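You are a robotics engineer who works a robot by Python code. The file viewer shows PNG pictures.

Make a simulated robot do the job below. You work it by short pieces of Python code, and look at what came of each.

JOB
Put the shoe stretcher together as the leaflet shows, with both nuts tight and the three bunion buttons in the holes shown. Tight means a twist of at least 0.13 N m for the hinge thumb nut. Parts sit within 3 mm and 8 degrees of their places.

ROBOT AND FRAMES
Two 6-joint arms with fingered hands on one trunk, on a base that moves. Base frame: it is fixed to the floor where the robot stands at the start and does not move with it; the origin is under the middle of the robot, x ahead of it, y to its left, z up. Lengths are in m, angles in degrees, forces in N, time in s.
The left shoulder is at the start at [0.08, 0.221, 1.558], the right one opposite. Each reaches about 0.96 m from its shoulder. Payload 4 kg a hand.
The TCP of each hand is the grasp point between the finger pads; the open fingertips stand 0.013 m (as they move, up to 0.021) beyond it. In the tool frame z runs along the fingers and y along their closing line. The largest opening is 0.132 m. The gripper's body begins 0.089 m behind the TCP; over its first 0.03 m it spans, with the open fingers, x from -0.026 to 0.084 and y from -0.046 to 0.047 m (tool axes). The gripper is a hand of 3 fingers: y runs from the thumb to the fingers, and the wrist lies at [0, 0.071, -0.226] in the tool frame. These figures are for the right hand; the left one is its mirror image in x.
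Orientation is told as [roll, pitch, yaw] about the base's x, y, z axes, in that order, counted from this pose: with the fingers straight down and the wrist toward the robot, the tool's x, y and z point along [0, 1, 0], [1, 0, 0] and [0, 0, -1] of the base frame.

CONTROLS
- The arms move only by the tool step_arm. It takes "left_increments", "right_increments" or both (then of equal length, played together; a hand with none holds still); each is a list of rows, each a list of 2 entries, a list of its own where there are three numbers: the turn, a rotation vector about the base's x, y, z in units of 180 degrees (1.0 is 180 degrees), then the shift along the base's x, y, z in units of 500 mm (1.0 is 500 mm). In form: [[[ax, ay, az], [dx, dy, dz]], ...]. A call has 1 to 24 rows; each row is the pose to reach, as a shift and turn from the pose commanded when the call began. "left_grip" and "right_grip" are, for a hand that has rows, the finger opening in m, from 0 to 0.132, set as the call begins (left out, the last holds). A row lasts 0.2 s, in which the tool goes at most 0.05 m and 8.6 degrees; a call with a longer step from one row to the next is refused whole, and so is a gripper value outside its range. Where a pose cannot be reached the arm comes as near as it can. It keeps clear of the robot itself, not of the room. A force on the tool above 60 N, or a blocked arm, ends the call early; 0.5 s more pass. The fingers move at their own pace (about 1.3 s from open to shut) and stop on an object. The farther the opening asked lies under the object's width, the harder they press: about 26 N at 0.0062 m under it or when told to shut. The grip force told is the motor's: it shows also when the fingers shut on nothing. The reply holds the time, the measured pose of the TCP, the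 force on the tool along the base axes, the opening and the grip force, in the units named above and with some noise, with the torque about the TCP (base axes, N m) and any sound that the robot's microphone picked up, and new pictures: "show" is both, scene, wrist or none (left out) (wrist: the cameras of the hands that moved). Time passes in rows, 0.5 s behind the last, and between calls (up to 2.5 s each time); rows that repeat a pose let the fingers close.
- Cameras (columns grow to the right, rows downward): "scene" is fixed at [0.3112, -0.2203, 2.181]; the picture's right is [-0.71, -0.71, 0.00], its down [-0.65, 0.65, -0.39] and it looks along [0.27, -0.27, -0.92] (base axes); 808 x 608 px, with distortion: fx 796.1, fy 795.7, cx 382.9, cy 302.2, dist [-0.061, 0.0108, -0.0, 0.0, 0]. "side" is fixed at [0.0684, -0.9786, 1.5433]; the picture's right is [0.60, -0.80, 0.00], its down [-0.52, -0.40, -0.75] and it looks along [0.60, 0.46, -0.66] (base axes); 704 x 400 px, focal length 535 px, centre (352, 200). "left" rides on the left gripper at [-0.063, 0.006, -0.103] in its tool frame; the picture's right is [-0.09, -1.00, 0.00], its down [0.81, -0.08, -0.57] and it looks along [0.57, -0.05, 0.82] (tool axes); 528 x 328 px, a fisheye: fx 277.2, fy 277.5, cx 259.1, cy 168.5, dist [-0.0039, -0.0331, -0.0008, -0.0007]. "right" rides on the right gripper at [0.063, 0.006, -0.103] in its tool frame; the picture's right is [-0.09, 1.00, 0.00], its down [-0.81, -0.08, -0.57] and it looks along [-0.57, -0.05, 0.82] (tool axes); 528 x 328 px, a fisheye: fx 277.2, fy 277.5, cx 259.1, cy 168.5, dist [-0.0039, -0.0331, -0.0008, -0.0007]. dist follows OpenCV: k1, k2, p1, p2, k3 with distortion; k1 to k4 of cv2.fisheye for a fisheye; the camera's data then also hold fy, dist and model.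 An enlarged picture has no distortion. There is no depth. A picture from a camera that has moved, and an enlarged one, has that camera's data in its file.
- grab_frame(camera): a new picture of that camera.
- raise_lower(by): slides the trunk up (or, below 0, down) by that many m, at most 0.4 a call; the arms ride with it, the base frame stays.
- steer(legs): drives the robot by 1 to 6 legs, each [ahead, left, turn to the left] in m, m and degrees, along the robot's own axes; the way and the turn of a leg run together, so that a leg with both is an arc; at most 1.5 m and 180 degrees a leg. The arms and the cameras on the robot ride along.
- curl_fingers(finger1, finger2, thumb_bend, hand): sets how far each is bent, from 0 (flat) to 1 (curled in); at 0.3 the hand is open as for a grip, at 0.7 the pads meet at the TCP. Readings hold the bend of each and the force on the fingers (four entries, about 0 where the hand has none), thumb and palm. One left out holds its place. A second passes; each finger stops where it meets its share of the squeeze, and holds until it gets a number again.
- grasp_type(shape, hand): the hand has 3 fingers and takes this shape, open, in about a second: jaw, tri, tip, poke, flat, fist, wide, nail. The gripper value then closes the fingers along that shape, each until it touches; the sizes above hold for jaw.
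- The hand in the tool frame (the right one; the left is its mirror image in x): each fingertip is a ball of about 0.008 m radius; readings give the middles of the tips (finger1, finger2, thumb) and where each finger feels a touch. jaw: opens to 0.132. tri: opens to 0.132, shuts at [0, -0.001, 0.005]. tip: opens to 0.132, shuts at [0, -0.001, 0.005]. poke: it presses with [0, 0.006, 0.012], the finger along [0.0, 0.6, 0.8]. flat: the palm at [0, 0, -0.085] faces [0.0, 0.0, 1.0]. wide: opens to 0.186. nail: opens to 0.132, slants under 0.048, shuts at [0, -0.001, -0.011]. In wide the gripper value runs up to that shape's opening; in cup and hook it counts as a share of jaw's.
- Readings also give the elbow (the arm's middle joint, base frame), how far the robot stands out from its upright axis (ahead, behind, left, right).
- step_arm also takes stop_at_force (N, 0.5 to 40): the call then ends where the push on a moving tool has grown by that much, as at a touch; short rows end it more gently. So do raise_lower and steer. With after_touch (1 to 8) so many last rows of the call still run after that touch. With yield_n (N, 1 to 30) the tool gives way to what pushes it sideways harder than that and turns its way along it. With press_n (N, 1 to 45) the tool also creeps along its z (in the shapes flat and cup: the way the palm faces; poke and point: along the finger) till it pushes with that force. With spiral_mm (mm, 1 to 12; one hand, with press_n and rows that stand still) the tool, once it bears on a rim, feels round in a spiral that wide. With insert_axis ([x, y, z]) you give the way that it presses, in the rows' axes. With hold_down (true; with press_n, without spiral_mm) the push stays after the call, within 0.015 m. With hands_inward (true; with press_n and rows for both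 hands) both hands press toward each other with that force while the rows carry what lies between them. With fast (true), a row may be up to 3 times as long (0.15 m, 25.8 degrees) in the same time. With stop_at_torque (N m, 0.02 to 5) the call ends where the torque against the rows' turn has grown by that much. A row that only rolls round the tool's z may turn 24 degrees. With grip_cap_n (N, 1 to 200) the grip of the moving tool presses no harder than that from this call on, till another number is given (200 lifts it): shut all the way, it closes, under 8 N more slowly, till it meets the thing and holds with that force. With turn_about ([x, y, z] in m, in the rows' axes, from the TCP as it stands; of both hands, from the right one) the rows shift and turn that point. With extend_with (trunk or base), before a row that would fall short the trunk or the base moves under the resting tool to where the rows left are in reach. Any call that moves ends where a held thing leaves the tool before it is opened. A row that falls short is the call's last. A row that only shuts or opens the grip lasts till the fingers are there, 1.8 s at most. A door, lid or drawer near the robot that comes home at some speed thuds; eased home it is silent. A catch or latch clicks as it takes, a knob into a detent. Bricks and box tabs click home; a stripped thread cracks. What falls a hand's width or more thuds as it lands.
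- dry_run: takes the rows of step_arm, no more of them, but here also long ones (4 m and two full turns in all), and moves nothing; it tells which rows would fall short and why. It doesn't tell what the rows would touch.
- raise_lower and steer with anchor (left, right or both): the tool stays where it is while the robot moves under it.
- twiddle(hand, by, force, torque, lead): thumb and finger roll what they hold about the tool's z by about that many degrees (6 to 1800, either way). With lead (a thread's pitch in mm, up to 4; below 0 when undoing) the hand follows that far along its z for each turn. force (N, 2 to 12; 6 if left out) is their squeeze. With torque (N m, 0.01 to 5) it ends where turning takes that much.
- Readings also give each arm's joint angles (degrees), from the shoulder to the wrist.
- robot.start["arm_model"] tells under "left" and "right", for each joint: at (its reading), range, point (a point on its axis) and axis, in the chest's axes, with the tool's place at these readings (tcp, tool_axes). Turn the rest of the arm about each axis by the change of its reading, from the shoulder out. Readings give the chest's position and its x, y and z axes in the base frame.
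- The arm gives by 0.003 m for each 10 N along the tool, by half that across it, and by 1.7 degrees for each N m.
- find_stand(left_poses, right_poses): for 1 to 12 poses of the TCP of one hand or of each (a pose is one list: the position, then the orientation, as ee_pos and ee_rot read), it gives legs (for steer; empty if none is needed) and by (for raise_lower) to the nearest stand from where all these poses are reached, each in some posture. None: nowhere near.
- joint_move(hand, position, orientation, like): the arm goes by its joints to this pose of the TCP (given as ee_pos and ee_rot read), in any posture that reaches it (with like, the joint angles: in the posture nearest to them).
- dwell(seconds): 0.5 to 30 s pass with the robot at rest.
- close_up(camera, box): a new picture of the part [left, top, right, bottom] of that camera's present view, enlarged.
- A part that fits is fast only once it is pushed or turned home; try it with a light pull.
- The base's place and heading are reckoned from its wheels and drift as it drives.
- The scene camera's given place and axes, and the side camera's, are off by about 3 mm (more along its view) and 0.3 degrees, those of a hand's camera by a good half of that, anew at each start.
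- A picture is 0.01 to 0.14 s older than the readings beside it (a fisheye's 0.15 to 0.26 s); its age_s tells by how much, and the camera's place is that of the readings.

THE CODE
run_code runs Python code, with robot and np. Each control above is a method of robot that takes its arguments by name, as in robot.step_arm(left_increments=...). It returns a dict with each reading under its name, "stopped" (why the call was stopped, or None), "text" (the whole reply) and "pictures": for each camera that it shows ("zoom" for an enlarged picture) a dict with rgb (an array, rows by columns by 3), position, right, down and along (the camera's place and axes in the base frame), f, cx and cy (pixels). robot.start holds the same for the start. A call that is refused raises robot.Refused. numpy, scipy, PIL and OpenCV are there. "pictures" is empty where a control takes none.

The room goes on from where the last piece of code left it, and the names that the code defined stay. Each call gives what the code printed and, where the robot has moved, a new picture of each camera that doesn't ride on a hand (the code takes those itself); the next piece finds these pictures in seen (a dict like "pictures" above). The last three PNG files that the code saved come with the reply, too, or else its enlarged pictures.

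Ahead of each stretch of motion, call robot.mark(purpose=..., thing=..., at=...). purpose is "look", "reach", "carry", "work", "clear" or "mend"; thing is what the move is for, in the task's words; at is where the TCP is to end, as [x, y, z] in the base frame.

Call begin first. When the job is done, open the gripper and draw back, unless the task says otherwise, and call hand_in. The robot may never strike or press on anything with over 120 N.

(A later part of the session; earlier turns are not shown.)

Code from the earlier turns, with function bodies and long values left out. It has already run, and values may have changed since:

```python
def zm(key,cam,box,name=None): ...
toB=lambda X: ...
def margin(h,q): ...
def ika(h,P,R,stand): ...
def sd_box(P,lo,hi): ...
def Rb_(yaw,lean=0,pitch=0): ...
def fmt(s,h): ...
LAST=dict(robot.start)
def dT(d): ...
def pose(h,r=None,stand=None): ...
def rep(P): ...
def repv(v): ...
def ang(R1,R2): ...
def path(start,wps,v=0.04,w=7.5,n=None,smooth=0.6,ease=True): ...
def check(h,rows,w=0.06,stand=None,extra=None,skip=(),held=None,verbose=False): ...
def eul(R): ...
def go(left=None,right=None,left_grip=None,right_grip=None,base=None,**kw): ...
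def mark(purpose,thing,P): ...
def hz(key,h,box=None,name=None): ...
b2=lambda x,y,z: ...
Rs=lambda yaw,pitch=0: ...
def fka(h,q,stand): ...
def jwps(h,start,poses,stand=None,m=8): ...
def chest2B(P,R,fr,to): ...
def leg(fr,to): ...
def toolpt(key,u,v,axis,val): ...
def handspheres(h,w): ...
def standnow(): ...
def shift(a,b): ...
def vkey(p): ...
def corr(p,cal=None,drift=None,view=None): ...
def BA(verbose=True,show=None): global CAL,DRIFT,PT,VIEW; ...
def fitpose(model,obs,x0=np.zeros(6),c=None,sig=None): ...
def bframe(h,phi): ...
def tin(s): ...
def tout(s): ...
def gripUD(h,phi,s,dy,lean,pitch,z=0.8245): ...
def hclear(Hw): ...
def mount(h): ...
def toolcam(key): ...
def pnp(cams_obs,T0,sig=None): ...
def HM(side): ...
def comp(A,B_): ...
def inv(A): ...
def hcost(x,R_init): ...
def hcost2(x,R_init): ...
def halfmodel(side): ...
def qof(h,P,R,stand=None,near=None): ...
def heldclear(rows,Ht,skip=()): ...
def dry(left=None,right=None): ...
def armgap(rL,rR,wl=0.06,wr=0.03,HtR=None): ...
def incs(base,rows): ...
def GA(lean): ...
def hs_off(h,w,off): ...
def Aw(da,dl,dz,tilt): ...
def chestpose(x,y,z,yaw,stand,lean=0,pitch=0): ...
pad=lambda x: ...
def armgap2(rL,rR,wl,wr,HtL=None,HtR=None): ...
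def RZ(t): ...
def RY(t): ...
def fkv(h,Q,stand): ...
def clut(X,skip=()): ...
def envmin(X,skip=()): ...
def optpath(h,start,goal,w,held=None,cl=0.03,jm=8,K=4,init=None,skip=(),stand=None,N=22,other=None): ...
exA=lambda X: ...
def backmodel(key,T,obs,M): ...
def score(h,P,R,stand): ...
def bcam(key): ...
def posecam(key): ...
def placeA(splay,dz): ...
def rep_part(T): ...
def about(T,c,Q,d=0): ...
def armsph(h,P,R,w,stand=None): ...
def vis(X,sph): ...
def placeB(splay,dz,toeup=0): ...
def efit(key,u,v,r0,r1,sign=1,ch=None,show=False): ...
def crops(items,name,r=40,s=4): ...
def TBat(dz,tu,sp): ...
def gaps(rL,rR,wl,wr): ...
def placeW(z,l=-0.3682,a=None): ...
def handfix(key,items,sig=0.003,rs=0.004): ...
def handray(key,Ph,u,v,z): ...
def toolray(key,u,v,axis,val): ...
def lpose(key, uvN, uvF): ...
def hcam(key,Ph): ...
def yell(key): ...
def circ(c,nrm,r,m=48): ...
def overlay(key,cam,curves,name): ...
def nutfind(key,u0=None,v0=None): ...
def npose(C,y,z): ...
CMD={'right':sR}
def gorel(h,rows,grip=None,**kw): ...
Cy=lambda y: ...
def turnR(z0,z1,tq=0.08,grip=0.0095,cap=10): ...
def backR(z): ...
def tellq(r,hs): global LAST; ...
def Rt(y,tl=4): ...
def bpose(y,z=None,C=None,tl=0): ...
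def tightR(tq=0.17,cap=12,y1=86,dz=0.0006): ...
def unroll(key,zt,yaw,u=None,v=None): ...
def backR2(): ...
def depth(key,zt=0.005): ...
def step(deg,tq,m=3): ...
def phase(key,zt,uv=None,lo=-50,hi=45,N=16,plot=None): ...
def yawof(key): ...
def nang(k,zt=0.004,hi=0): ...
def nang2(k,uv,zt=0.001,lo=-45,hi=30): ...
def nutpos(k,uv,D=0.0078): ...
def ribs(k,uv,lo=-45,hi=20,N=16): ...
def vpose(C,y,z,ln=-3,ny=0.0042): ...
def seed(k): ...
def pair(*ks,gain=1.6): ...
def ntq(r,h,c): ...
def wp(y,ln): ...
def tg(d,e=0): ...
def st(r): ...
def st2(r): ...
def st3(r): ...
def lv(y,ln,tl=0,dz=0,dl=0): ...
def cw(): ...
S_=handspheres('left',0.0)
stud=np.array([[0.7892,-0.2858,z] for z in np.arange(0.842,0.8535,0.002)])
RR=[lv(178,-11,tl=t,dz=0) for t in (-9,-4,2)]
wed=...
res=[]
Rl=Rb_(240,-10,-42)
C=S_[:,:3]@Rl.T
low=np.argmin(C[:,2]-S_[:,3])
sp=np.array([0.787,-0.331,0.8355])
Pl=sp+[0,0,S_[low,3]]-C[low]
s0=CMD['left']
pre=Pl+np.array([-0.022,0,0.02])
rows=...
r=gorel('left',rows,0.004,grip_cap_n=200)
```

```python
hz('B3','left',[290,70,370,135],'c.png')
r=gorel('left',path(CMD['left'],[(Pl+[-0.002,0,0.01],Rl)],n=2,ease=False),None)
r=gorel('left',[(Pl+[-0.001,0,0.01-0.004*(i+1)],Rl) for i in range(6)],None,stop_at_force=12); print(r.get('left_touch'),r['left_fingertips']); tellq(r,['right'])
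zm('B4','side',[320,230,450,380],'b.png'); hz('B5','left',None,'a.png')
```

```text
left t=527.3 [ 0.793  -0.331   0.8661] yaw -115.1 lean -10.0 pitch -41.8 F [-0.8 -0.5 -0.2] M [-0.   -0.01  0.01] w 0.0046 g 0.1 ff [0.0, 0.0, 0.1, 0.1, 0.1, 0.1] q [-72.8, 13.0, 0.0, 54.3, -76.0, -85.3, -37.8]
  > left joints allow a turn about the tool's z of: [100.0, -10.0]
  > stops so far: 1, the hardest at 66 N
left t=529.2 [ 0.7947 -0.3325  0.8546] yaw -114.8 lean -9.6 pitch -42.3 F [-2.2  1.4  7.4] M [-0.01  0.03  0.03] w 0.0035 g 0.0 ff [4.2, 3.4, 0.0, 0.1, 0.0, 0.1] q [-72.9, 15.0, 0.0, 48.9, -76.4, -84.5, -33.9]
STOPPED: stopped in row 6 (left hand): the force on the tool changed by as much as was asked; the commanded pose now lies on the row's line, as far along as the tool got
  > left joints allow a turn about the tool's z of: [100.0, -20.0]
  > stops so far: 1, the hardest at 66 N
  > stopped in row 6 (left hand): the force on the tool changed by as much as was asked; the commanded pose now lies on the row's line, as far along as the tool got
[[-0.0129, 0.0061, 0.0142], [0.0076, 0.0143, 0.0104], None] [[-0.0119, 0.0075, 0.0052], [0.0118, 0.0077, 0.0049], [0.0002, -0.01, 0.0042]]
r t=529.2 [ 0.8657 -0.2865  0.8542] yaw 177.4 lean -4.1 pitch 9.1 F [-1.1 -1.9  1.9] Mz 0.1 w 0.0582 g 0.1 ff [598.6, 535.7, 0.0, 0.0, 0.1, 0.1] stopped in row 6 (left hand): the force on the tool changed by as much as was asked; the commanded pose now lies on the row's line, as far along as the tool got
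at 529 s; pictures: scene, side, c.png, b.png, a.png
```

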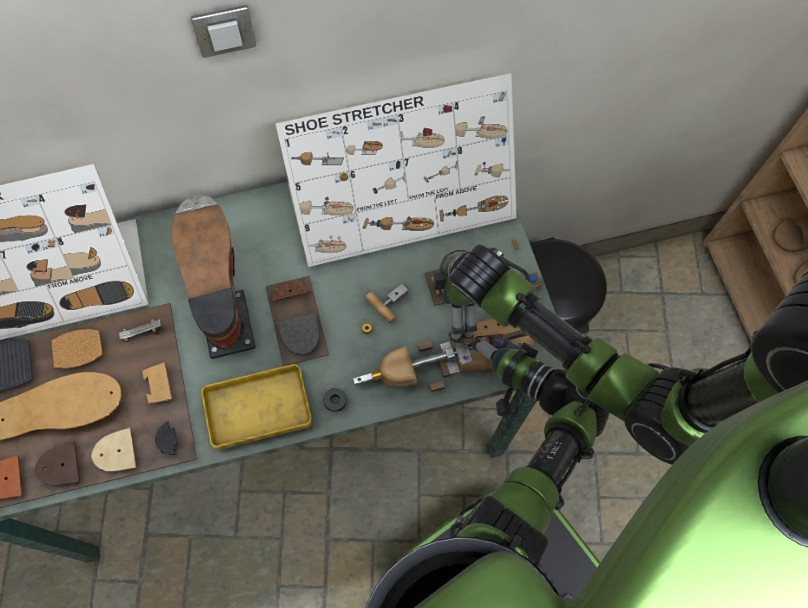

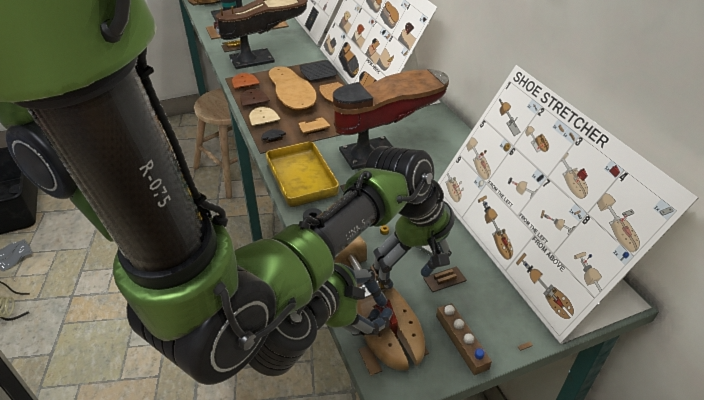

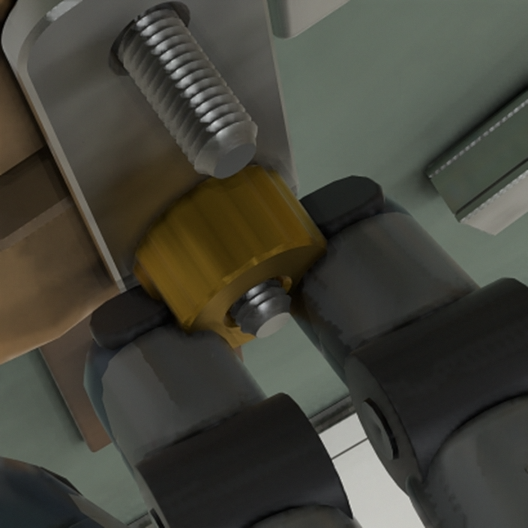

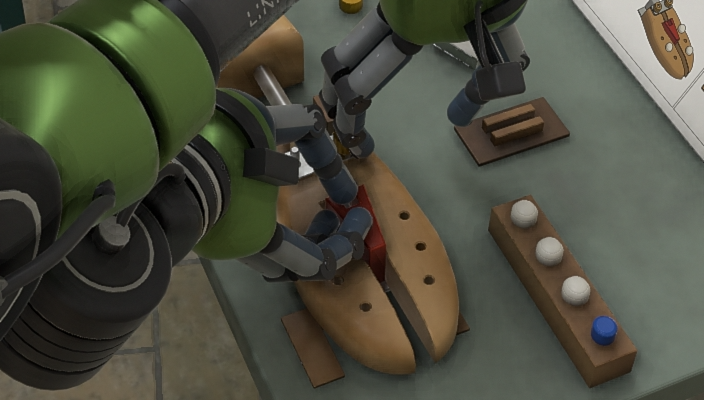

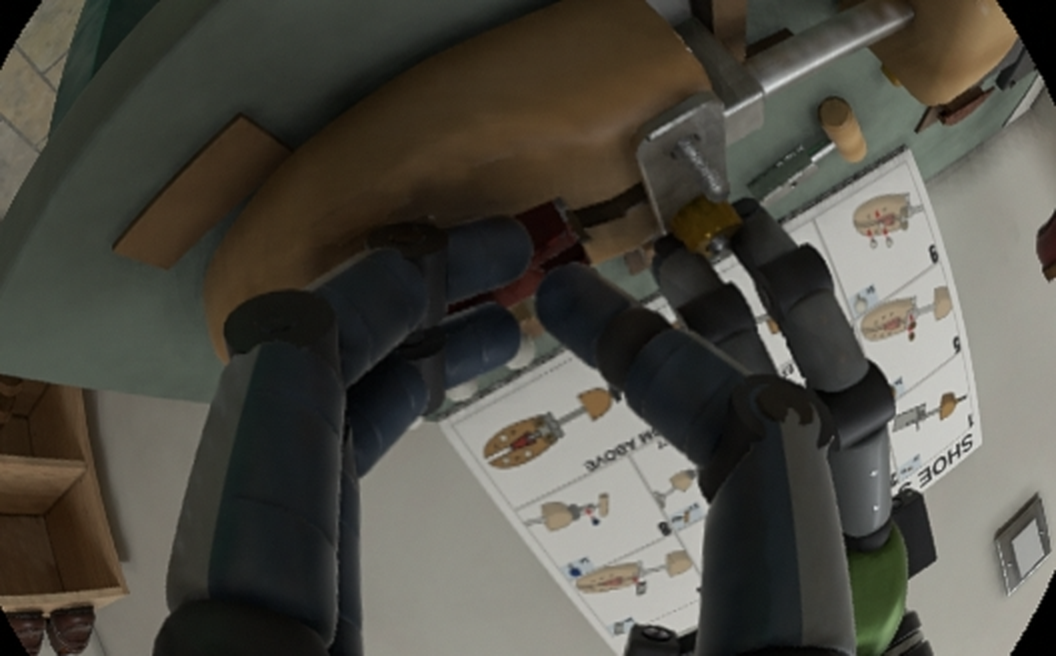

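```python
P,R=pose('left')
for t in LAST['left_touch'][:2]: print(P+R@np.array(t))
for t in LAST['left_fingertips']: print('tip',P+R@np.array(t))
zm('B6','side',[355,285,415,335],'b.png'); zm('B7','scene',[465,325,525,375],'a.png')
```

```text
[ 0.7938 -0.3281  0.835 ]
[ 0.8013 -0.3472  0.8439]
tip [ 0.7878 -0.3309  0.8414]
tip [ 0.8028 -0.345   0.8531]
tip [ 0.8014 -0.3242  0.8564]
at 529 s; pictures: b.png, a.png
```

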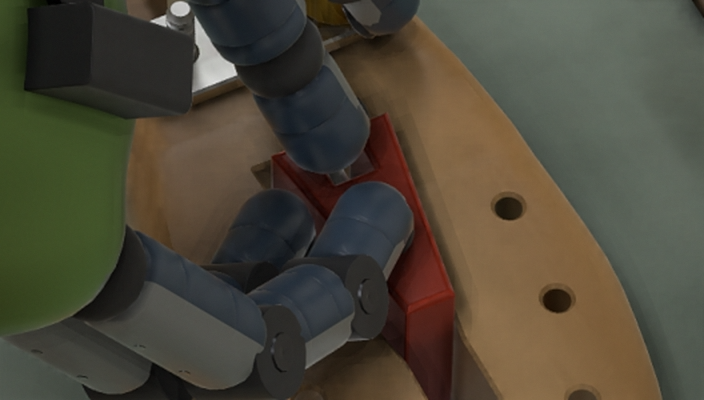

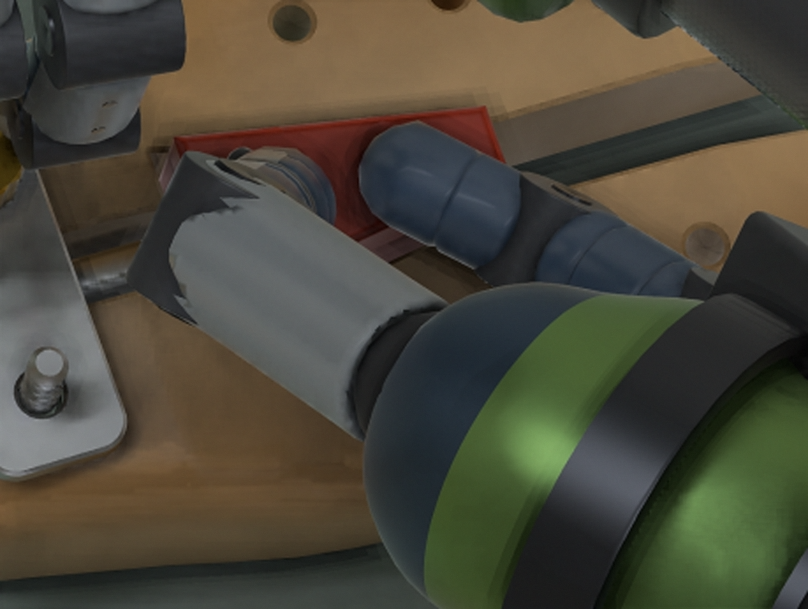

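```python
b=CMD['left']; p1=np.array([b[0][0]-0.0055,b[0][1],0.8575])
r=gorel('left',[(np.r_[b[0][:2],0.858],Rl),(p1,Rl)],None)
r=gorel('left',[(p1+[0,0,-0.004*(i+1)],Rl) for i in range(4)],None); print(r.get('left_touch'),r['left_fingertips']); tellq(r,['right']); st3(r)
zm('B8','side',[340,240,450,380],'b.png'); hz('B9','left',[310,75,400,145],'a.png')
```

```text
left t=530.3 [ 0.7905 -0.3334  0.857 ] yaw -115.1 lean -10.1 pitch -42.1 F [ 1.  -0.5  5.1] M [-0.04 -0.03 -0.02] w 0.0047 g 0.0 ff [1.9, 1.8, 0.0, 0.0, 0.0, 0.0] q [-73.5, 14.5, 0.0, 50.2, -76.2, -85.3, -35.0]
  > left joints allow a turn about the tool's z of: [100.0, -20.0]
  > stops so far: 1, the hardest at 66 N
left t=531.7 [ 0.7908 -0.3391  0.8496] yaw -114.8 lean -9.8 pitch -42.6 F [-2.3 -4.3 23.9] M [-0.03  0.04  0.03] w 0.0037 g 0.1 ff [15.3, 8.3, 0.1, 0.0, 1.4, 0.0] q [-73.8, 16.4, 0.0, 45.4, -76.5, -84.8, -31.7]
  > left joints allow a turn about the tool's z of: [100.0, -40.0]
  > stops so far: 1, the hardest at 66 N
[[-0.0155, 0.0092, 0.0081], [0.0073, 0.0047, 0.0107], [-0.005, -0.0129, 0.0135]] [[-0.0119, 0.0037, 0.0014], [0.0125, 0.0034, 0.0031], [-0.0002, -0.0121, 0.0054]]
r t=531.7 [ 0.8646 -0.2863  0.8543] yaw 177.4 lean -4.3 pitch 8.8 F [-0.3 -1.7  1.4] Mz 0.08 w 0.0581 g 0.0 ff [606.0, 544.1, 0.0, 0.0, 0.0, 0.0] 
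   contact moment (tool x,y,z) [ 0.06  0.05 -0.  ] F tool [ 1.6  0.4 -1.5] N [606.0, 544.1]
   tips [[11.6, 37.0, 4.4], [-12.2, 36.9, 4.7]] touch [[8.8, 41.5, 9.9], [-8.0, 40.7, 10.8], None] tq 0.01 tilt -3.8 LF [-2.3 -4.3 23.9] [15.3, 8.3, 0.1, 0.0, 1.4, 0.0]
   left M [-0.03  0.04  0.03] [ 0.7908 -0.3391  0.8496] yaw -114.8 lean -9.8 pitch -42.6 [[-12.0, 4.0, 1.0], [12.0, 3.0, 3.0], [-0.0, -12.0, 5.0]]
at 532 s; pictures: scene, side, b.png, a.png
```

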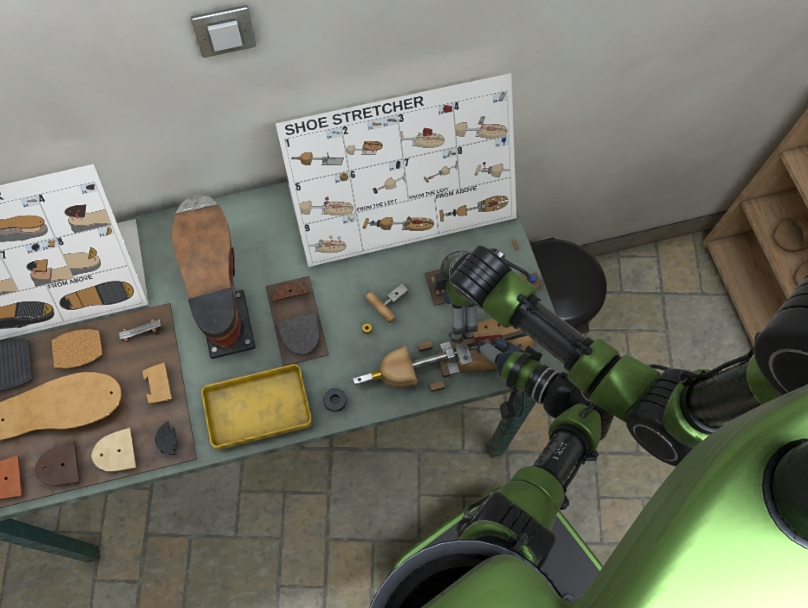

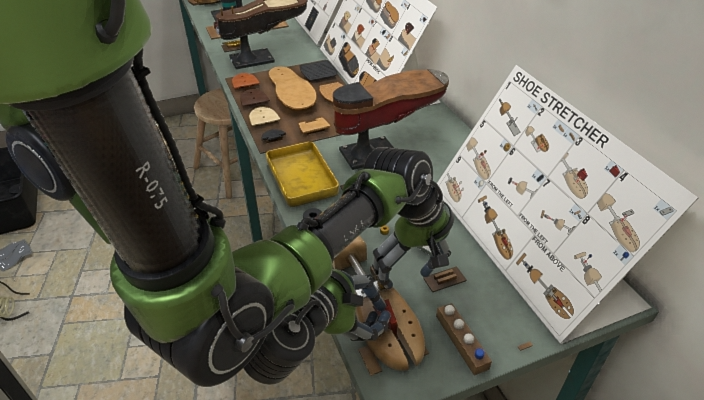

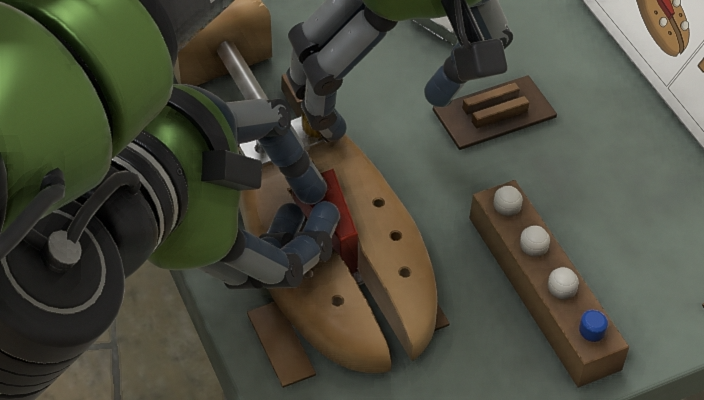

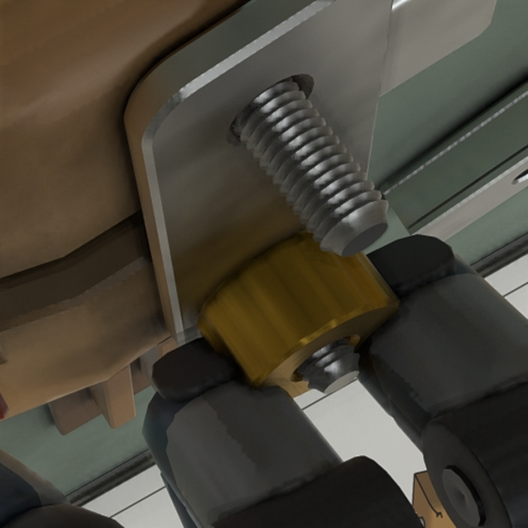

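```python
bl=CMD['left']; r=gorel('left',[(bl[0]+[0,0.001*(i+1),-0.004*(i+1)],Rl) for i in range(2)],None)
mark('mend','hinge thumb nut',lv(178,-11,tl=-4,dz=0.02)[0])
r=gorel('right',[lv(178,-11,tl=-4,dz=d) for d in (0.002,0.005,0.008)],None); st3(r); print(cw()[3])
zm('C0','side',[340,240,450,380],'b.png'); hz('C1','left',[310,75,400,145],'a.png')
```

```text
left t=532.7 [ 0.7895 -0.3392  0.8482] yaw -114.4 lean -9.9 pitch -42.9 F [-4.1 -2.7 43.8] M [-0.06  0.09  0.03] w 0.0033 g 0.1 ff [26.7, 17.3, 0.0, 0.0, 3.5, 0.1] q [-73.9, 16.9, 0.0, 44.3, -76.7, -84.8, -30.7]
  > left joints allow a turn about the tool's z of: [110.0, -40.0]
  > stops so far: 1, the hardest at 66 N
right t=533.9 [ 0.8638 -0.2867  0.8555] yaw 177.4 lean -4.2 pitch 7.4 F [ -0.6  -1.9 -23.6] M [-0.06 -0.95  0.07] w 0.0563 g 0.1 ff [613.8, 551.9, 0.1, 0.0, 0.0, 0.0] q [-11.3, -1.4, 0.0, 88.1, -17.9, -58.9, -138.2]
  > right joints allow a turn about the tool's z of: [100.0, -20.0]
  > stops so far: 1, the hardest at 66 N
   contact moment (tool x,y,z) [-0.02 -0.    0.01] F tool [ 3.5 -2.6 23.3] N [613.8, 551.9]
   tips [[12.1, 36.5, 6.2], [-12.2, 35.8, 5.9]] touch [[9.3, 40.2, 10.4], [-8.2, 40.3, 11.5], None] tq -0.01 tilt -3.8 LF [-6.3  3.4 50.3] [27.7, 24.9, 0.0, 0.0, 4.5, 0.0]
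   left M [-0.11  0.12 -0.09] [ 0.7913 -0.3374  0.8509] yaw -114.6 lean -9.7 pitch -43.3 [[-12.0, 6.0, 2.0], [12.0, 7.0, 4.0], [0.0, -11.0, 4.0]]
[ 0.8225 -0.284   0.85  ]
at 534 s; pictures: scene, side, b.png, a.png
```

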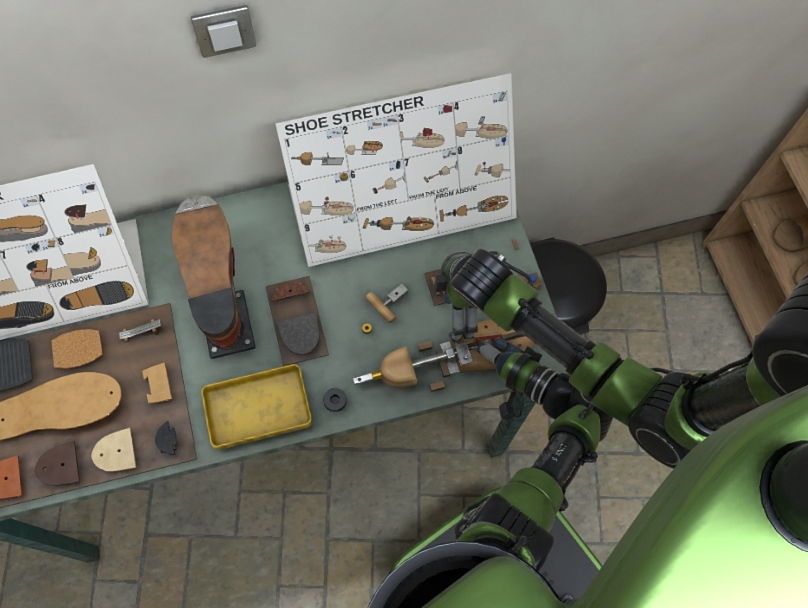

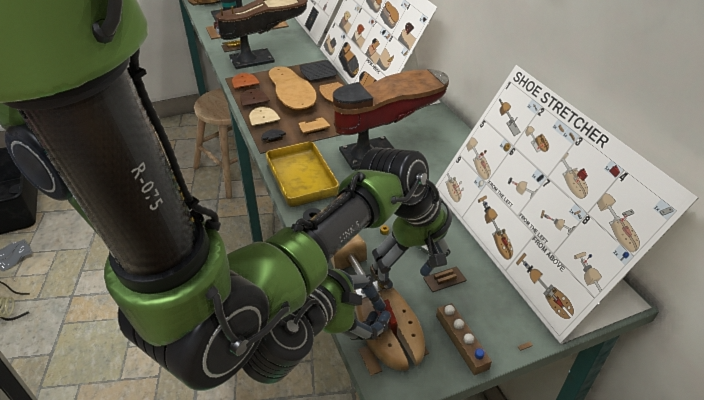

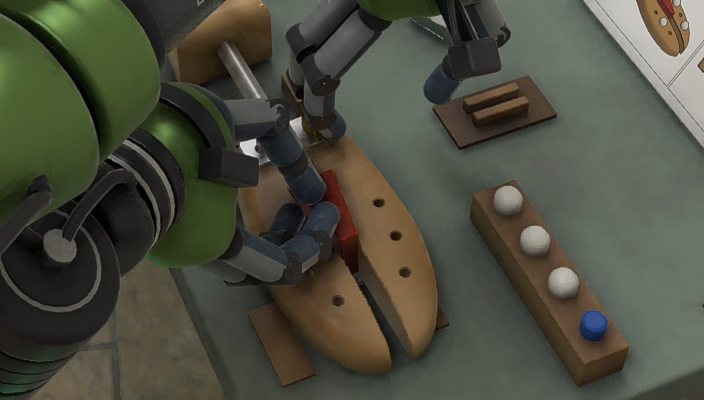

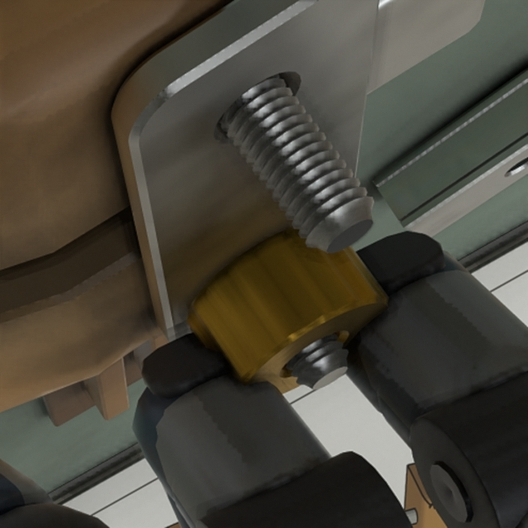

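```python
import inspect
hz('J1','left',[300,65,410,155],'j1.png')
hz('J2','right',None,'j2.png')
zm('J3','side',[330,220,470,390],'j3.png')
```

```text
at 534 s; pictures: j1.png, j2.png, j3.png
```

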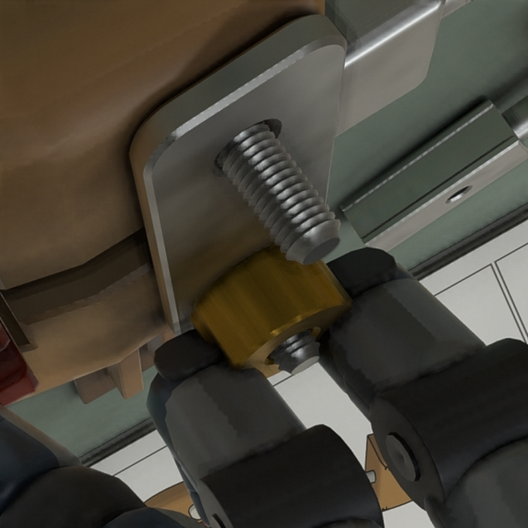

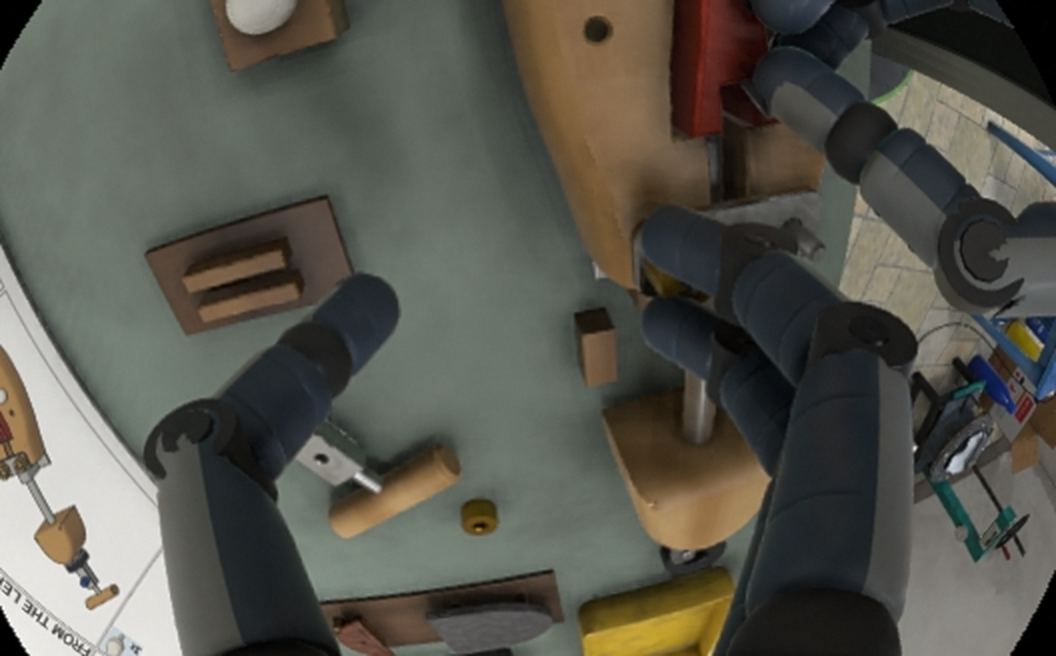

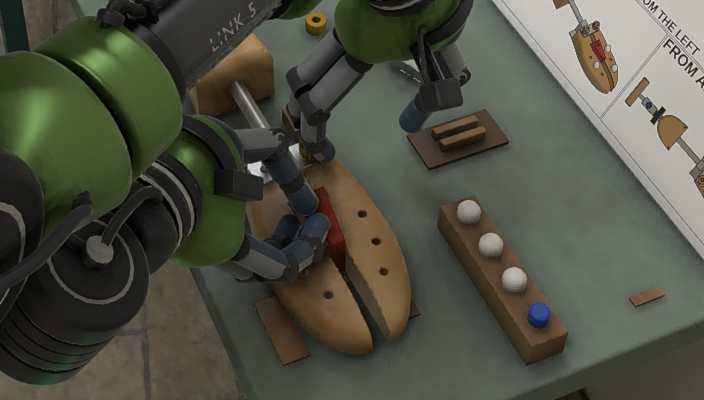

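```python
mark('mend','far thumb nut stuck between the fingers',lv(178,-11,-4,0.02)[0])
PL,RL=CMD['left']; print(PL,pose('left')[0])
def brief(r,tag=''):
    P,R=pose('right'); T,F,M,X=cw() if any(t is not None for t in r['right_touch'][:2]) else (np.zeros(3),toB(r['right_force']),toB(r['right_moment']),P)
    print(tag,'Fz %.1f Fa %.1f Fl %.1f'%(F[2],F[0],F[1]),'Mc',M.round(2),'N',r['right_finger forces'][:2],'tch',[None if t is None else (np.array(t)*1000).round(1).tolist() for t in r['right_touch'][:2]],'tips',(np.array(r['right_fingertips'][:2])*1000).round(1).tolist(),'X',X.round(4),'eul',eul(R),'LF',toB(r['left_force']).round(1))
import io,contextlib
def quiet(f,*a,**k):
    b=io.StringIO()
    with contextlib.redirect_stdout(b): r=f(*a,**k)
    for ln_ in b.getvalue().split('\n'):
        if ln_.startswith(('STOP','  >')) and 'joints allow' not in ln_ and 'stops so far: 1,' not in ln_: print(ln_)
    return r
r=quiet(go,left=[(PL+[0,0,0.0012],RL)]*2,right=[lv(178,-11,-4,0.006)]*2,base=dict(CMD)); CMD['left']=(PL+[0,0,0.0012],RL); CMD['right']=lv(178,-11,-4,0.006); brief(r,'start')
for tl in (0,3):
    r=quiet(gorel,'right',[lv(178,-11,tl-1.5,0.006),lv(178,-11,tl,0.006),lv(178,-11,tl,0.006)]); brief(r,'tl %d'%tl)
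hz('J4','left',[300,65,410,155],'j1.png')
```

```text
[ 0.7892 -0.3305  0.8335] [ 0.7913 -0.3374  0.8509]
start Fz -21.1 Fa 1.4 Fl -3.9 Mc [ 0.05  0.03 -0.  ] N [609.3, 546.4] tch [[10.0, 41.0, 10.4], [-7.7, 40.4, 12.1]] tips [[12.7, 36.8, 5.8], [-10.7, 38.0, 5.5]] X [ 0.8239 -0.2837  0.8506] eul yaw 177.7 lean -4.2 pitch 7.2 LF [-4.9  6.7 52.5]
tl 0 Fz -23.1 Fa 1.8 Fl -6.0 Mc [1.07 0.09 0.05] N [699.9, 634.5] tch [[9.1, 41.2, 8.5], [-8.2, 41.2, 11.6]] tips [[11.6, 37.5, 6.0], [-11.5, 37.8, 5.1]] X [ 0.8239 -0.2832  0.8522] eul yaw 178.3 lean -1.7 pitch 7.3 LF [-4.9  6.9 53.6]
tl 3 Fz -22.4 Fa 1.9 Fl -7.5 Mc [1.89 0.03 0.12] N [731.2, 667.5] tch [[7.2, 41.5, 7.8], [-7.5, 39.8, 11.8]] tips [[11.6, 37.5, 6.0], [-11.5, 37.8, 5.1]] X [ 0.8237 -0.2821  0.8516] eul yaw 178.7 lean -0.2 pitch 7.3 LF [-5.1  8.1 52.6]
at 537 s; pictures: scene, side, j1.png
```

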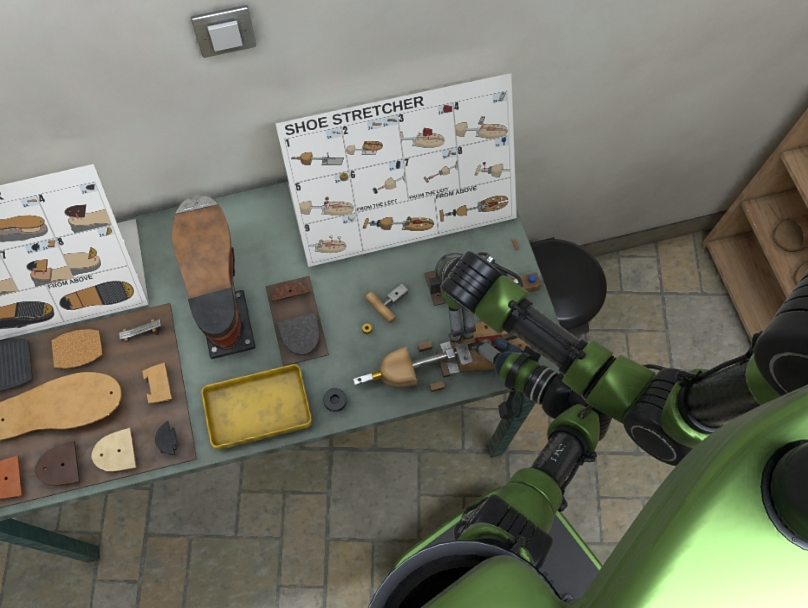

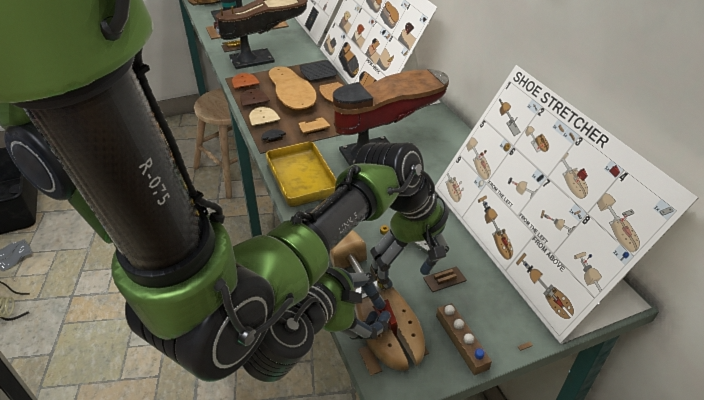

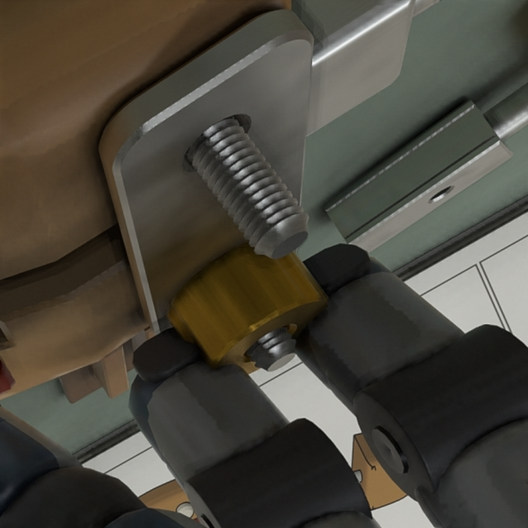

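```python
PL,RL=CMD['left']
r=quiet(go,left=[(PL+[0,0,0.001],RL),(PL+[0,0,0.002],RL),(PL+[0,0,0.002],RL),(PL+[0,0,0.002],RL)],right=[lv(178,-11,t,0.006) for t in (0.5,-2,-4,-4)],base=dict(CMD)); CMD['left']=(PL+[0,0,0.002],RL); CMD['right']=lv(178,-11,-4,0.006); brief(r,'tl -4'); print(pose('left')[0],pose('right')[0])
for tl in (-8,-12):
    r=quiet(gorel,'right',[lv(178,-11,tl+2,0.006),lv(178,-11,tl,0.006),lv(178,-11,tl,0.006)]); brief(r,'tl %d'%tl); print(pose('left')[0],pose('right')[0])
hz('J5','left',[300,65,410,155],'j1.png'); zm('J6','side',[330,220,470,390],'j3.png')
```

```text
tl -4 Fz -22.1 Fa 0.1 Fl -4.0 Mc [-0.27  0.12 -0.07] N [609.5, 561.3] tch [[9.2, 40.8, 9.4], [-8.2, 42.3, 11.0]] tips [[11.9, 37.2, 5.7], [-11.5, 37.8, 5.1]] X [ 0.8222 -0.2821  0.8524] eul yaw 177.6 lean -3.8 pitch 7.4 LF [-4.4  5.4 49.6]
[ 0.7905 -0.3355  0.8525] [ 0.8646 -0.2845  0.857 ]
tl -8 Fz -18.1 Fa 0.2 Fl -5.3 Mc [-0.81  0.13 -0.05] N [555.1, 496.8] tch [[9.0, 39.8, 10.6], [-7.4, 40.8, 11.7]] tips [[11.9, 37.2, 5.7], [-11.9, 38.3, 5.9]] X [ 0.8241 -0.2836  0.8519] eul yaw 177.3 lean -6.6 pitch 7.5 LF [-2.8  3.3 50. ]
[ 0.7926 -0.3362  0.8531] [ 0.8655 -0.2867  0.8574]
tl -12 Fz -9.7 Fa -0.3 Fl -6.6 Mc [-1.66  0.23 -0.06] N [469.0, 402.6] tch [[9.5, 41.7, 9.9], [-8.1, 43.2, 8.5]] tips [[11.9, 37.2, 5.7], [-11.9, 38.3, 5.9]] X [ 0.8224 -0.2863  0.8566] eul yaw 177.0 lean -8.9 pitch 7.5 LF [-2.2  3.  51.5]
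[ 0.79   -0.3367  0.8539] [ 0.8656 -0.2899  0.8597]
at 541 s; pictures: scene, side, j1.png, j3.png
```

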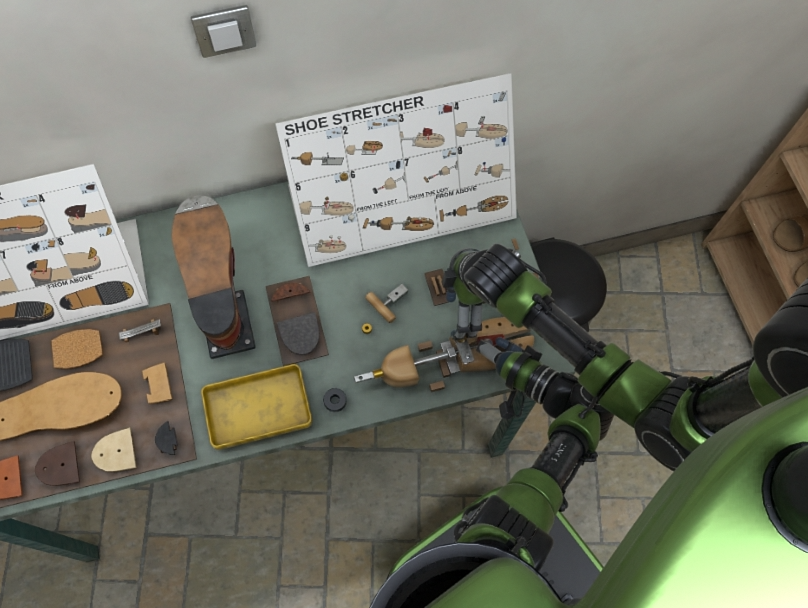

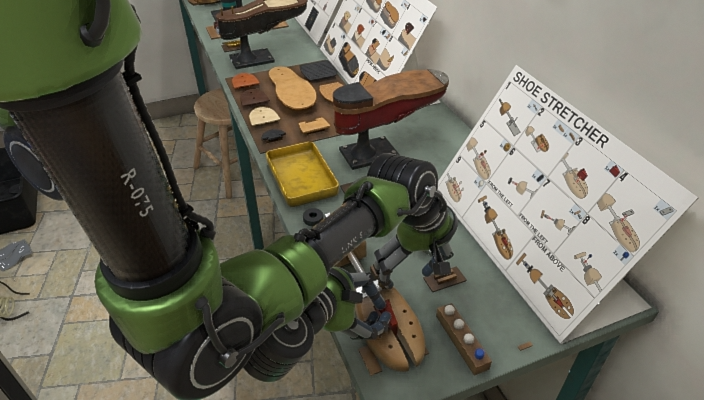

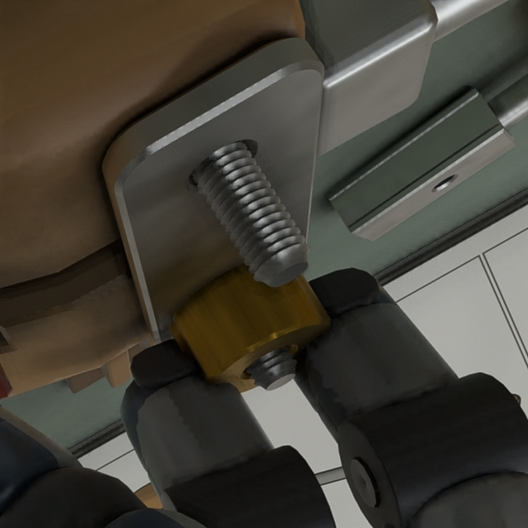

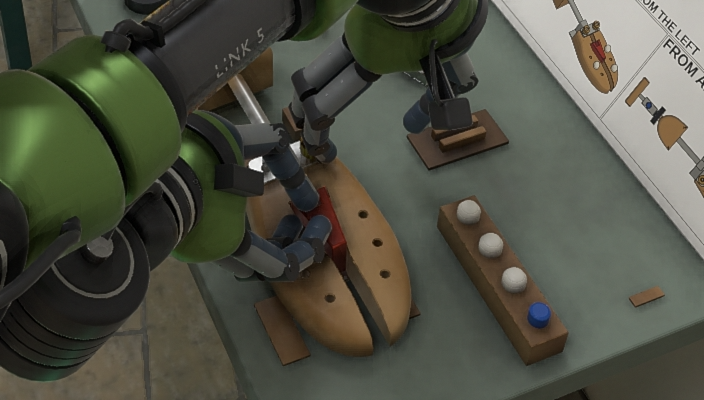

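```python
r=quiet(gorel,'right',[lv(178,-11,t,0.006) for t in (-10,-8,-6,-4,-4)]); brief(r,'tl -4'); print(pose('left')[0],pose('right')[0])
hz('J7','left',[300,65,410,155],'j1.png')
```

```text
tl -4 Fz -18.2 Fa 0.4 Fl -4.0 Mc [-0.64  0.25 -0.06] N [355.9, 304.6] tch [[8.6, 42.4, 9.1], [-7.7, 42.7, 9.2]] tips [[11.8, 36.1, 5.9], [-12.3, 38.1, 5.3]] X [ 0.8216 -0.2836  0.8537] eul yaw 177.3 lean -2.9 pitch 7.7 LF [-4.   4.6 48.6]
[ 0.7908 -0.3358  0.8529] [ 0.865  -0.2861  0.857 ]
at 542 s; pictures: scene, side, j1.png
```

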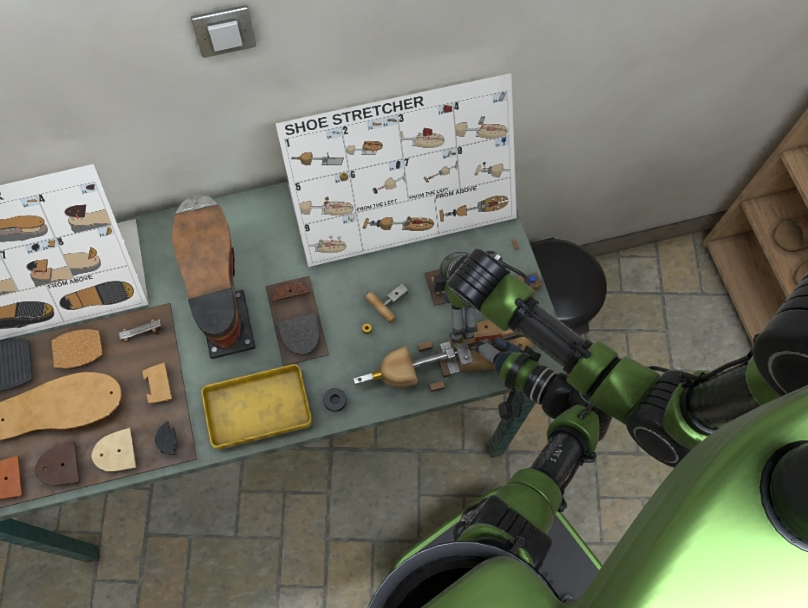

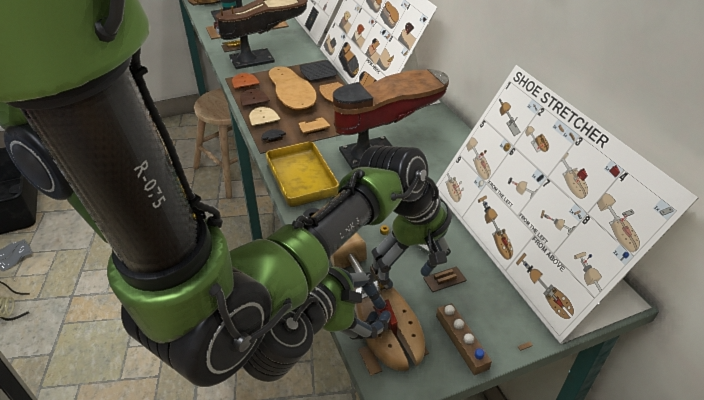

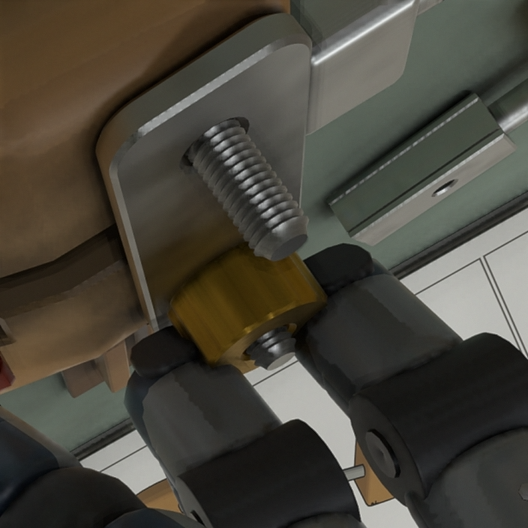

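```python
def lv2(tl,dz=0.006,da=0.0):
    P,R=lv(178,-11,tl,dz); return P+[da,0,0],R
r=quiet(gorel,'right',[lv2(t,0.006,d) for t,d in ((-6,0.0005),(-8,0.001),(-10,0.0015),(-12,0.0015),(-12,0.0015))]); brief(r,'tl -12'); print(pose('left')[0],pose('right')[0])
if max(r['right_finger forces'][:2])>20:
    r=quiet(gorel,'right',[lv2(t,0.006,0.0015) for t in (-10,-8,-6,-4,-4)]); brief(r,'tl -4'); print(pose('left')[0],pose('right')[0])
hz('J8','left',[300,65,410,155],'j1.png')
```

```text
tl -12 Fz -11.1 Fa -1.8 Fl -6.3 Mc [-1.6   0.31 -0.08] N [419.9, 381.8] tch [[8.6, 42.4, 9.6], [-8.8, 45.5, 8.1]] tips [[11.8, 38.0, 4.7], [-11.7, 38.7, 5.6]] X [ 0.8219 -0.2875  0.8583] eul yaw 177.1 lean -9.2 pitch 7.7 LF [-2.8  3.4 50.8]
[ 0.7909 -0.3378  0.8543] [ 0.8665 -0.2911  0.8606]
tl -4 Fz -20.0 Fa -2.9 Fl -3.8 Mc [-0.58  0.16 -0.05] N [330.2, 289.9] tch [[9.4, 42.4, 8.7], [-7.9, 43.0, 9.0]] tips [[11.5, 35.5, 5.7], [-11.7, 37.4, 4.9]] X [ 0.8211 -0.2844  0.8537] eul yaw 177.4 lean -3.0 pitch 7.9 LF [-2.3  5.8 49.6]
[ 0.7915 -0.3353  0.8516] [ 0.8646 -0.2868  0.8565]
at 545 s; pictures: scene, side, j1.png
```

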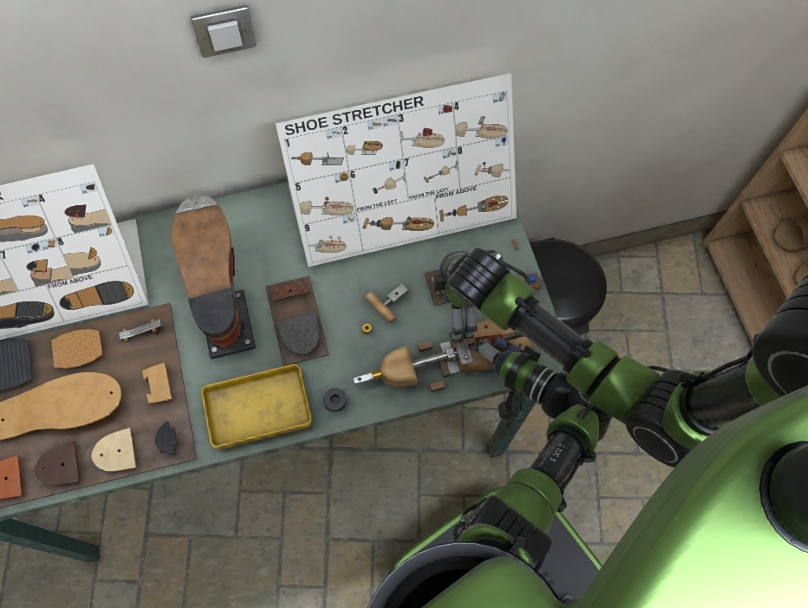

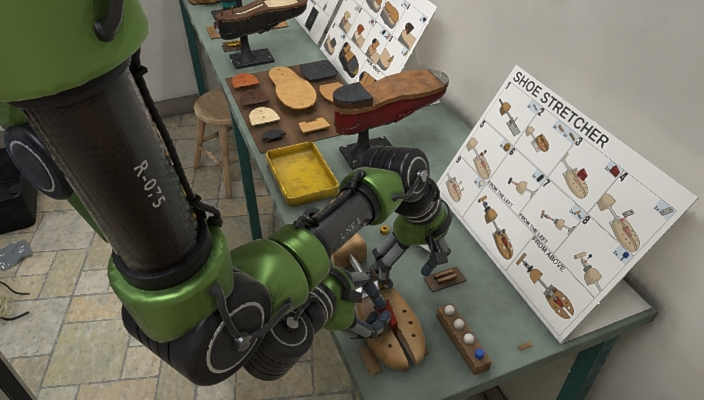

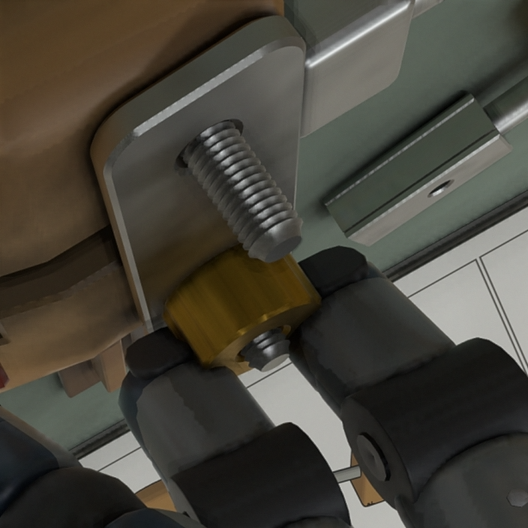

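```python
r=quiet(gorel,'right',[lv2(t,0.006,d) for t,d in ((-2,0.002),(0,0.003),(2,0.0035),(4,0.0035),(4,0.0035))]); brief(r,'tl 4'); print(pose('left')[0],pose('right')[0])
if max(r['right_finger forces'][:2])>20:
    r=quiet(gorel,'right',[lv2(t,0.006,0.0035) for t in (2,0,-2,-4,-4)]); brief(r,'tl -4'); print(pose('left')[0],pose('right')[0])
hz('J8','left',[300,65,410,155],'j1.png')
```

```text
tl 4 Fz -19.7 Fa -5.1 Fl -6.0 Mc [0.95 0.01 0.02] N [342.2, 338.5] tch [[8.7, 41.8, 8.9], [-8.5, 41.7, 11.2]] tips [[12.1, 38.3, 7.1], [-11.6, 38.9, 3.3]] X [ 0.8246 -0.2838  0.8514] eul yaw 178.3 lean 2.7 pitch 7.6 LF [-1.5  7.1 49.7]
[ 0.7916 -0.3352  0.8514] [ 0.8673 -0.2846  0.8559]
tl -4 Fz -17.6 Fa -2.7 Fl -2.4 Mc [-0.6   0.27  0.03] N [305.3, 301.4] tch [[8.4, 42.2, 9.2], [-8.2, 43.3, 8.0]] tips [[12.4, 36.0, 6.2], [-11.9, 38.0, 4.3]] X [ 0.8229 -0.2839  0.853 ] eul yaw 177.6 lean -3.0 pitch 7.9 LF [-2.4  4.9 50.1]
[ 0.7918 -0.3356  0.8516] [ 0.8664 -0.2861  0.8556]
at 547 s; pictures: scene, side, j1.png
```

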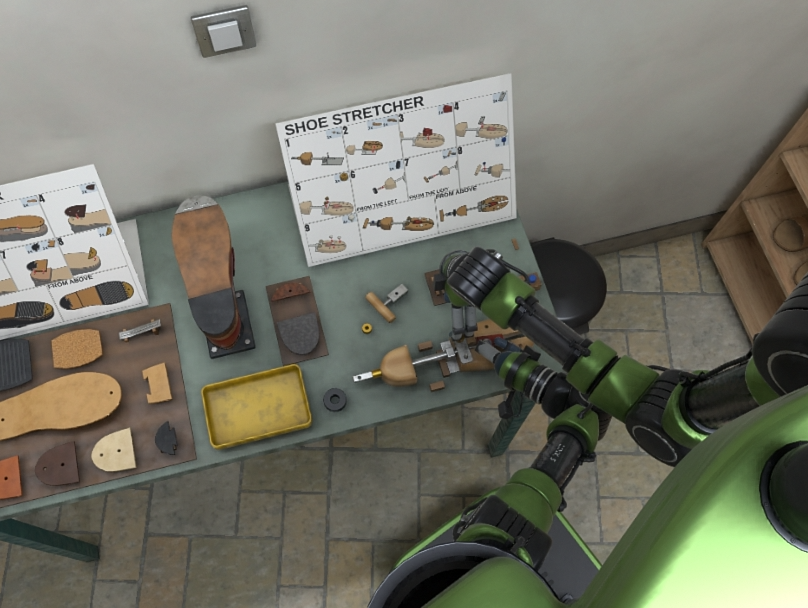

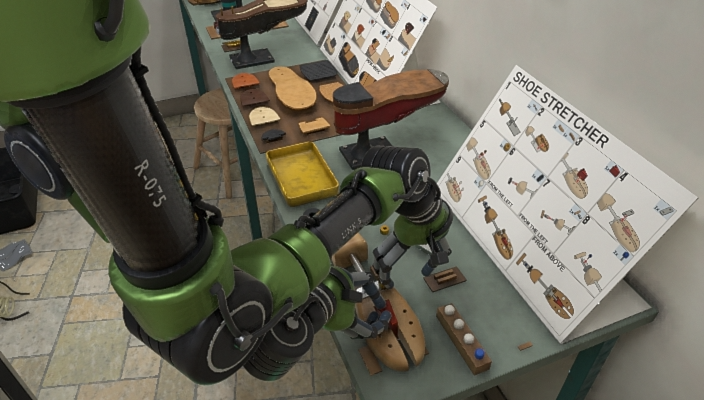

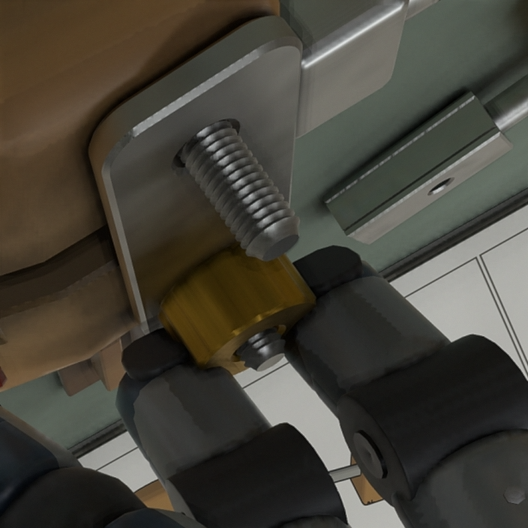

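```python
for tl in (-20,-12,-4,6,14):
    print(tl,gaps([pose('left')],[lv2(tl,0.002,0.002)],0.004,0.055))
rows=[lv2(t,0.002,0.002) for t in range(-4,16,3)]
print(dry(right=rows))
zm('J9','scene',[400,300,560,410],'j2.png'); zm('J6','side',[330,220,470,390],'j3.png')
```

```text
-20 [0.014]
-12 [0.016]
-4 [0.018]
6 [0.021]
14 [0.024]
every row is in reach
True
at 547 s; pictures: scene, side, j2.png, j3.png
```

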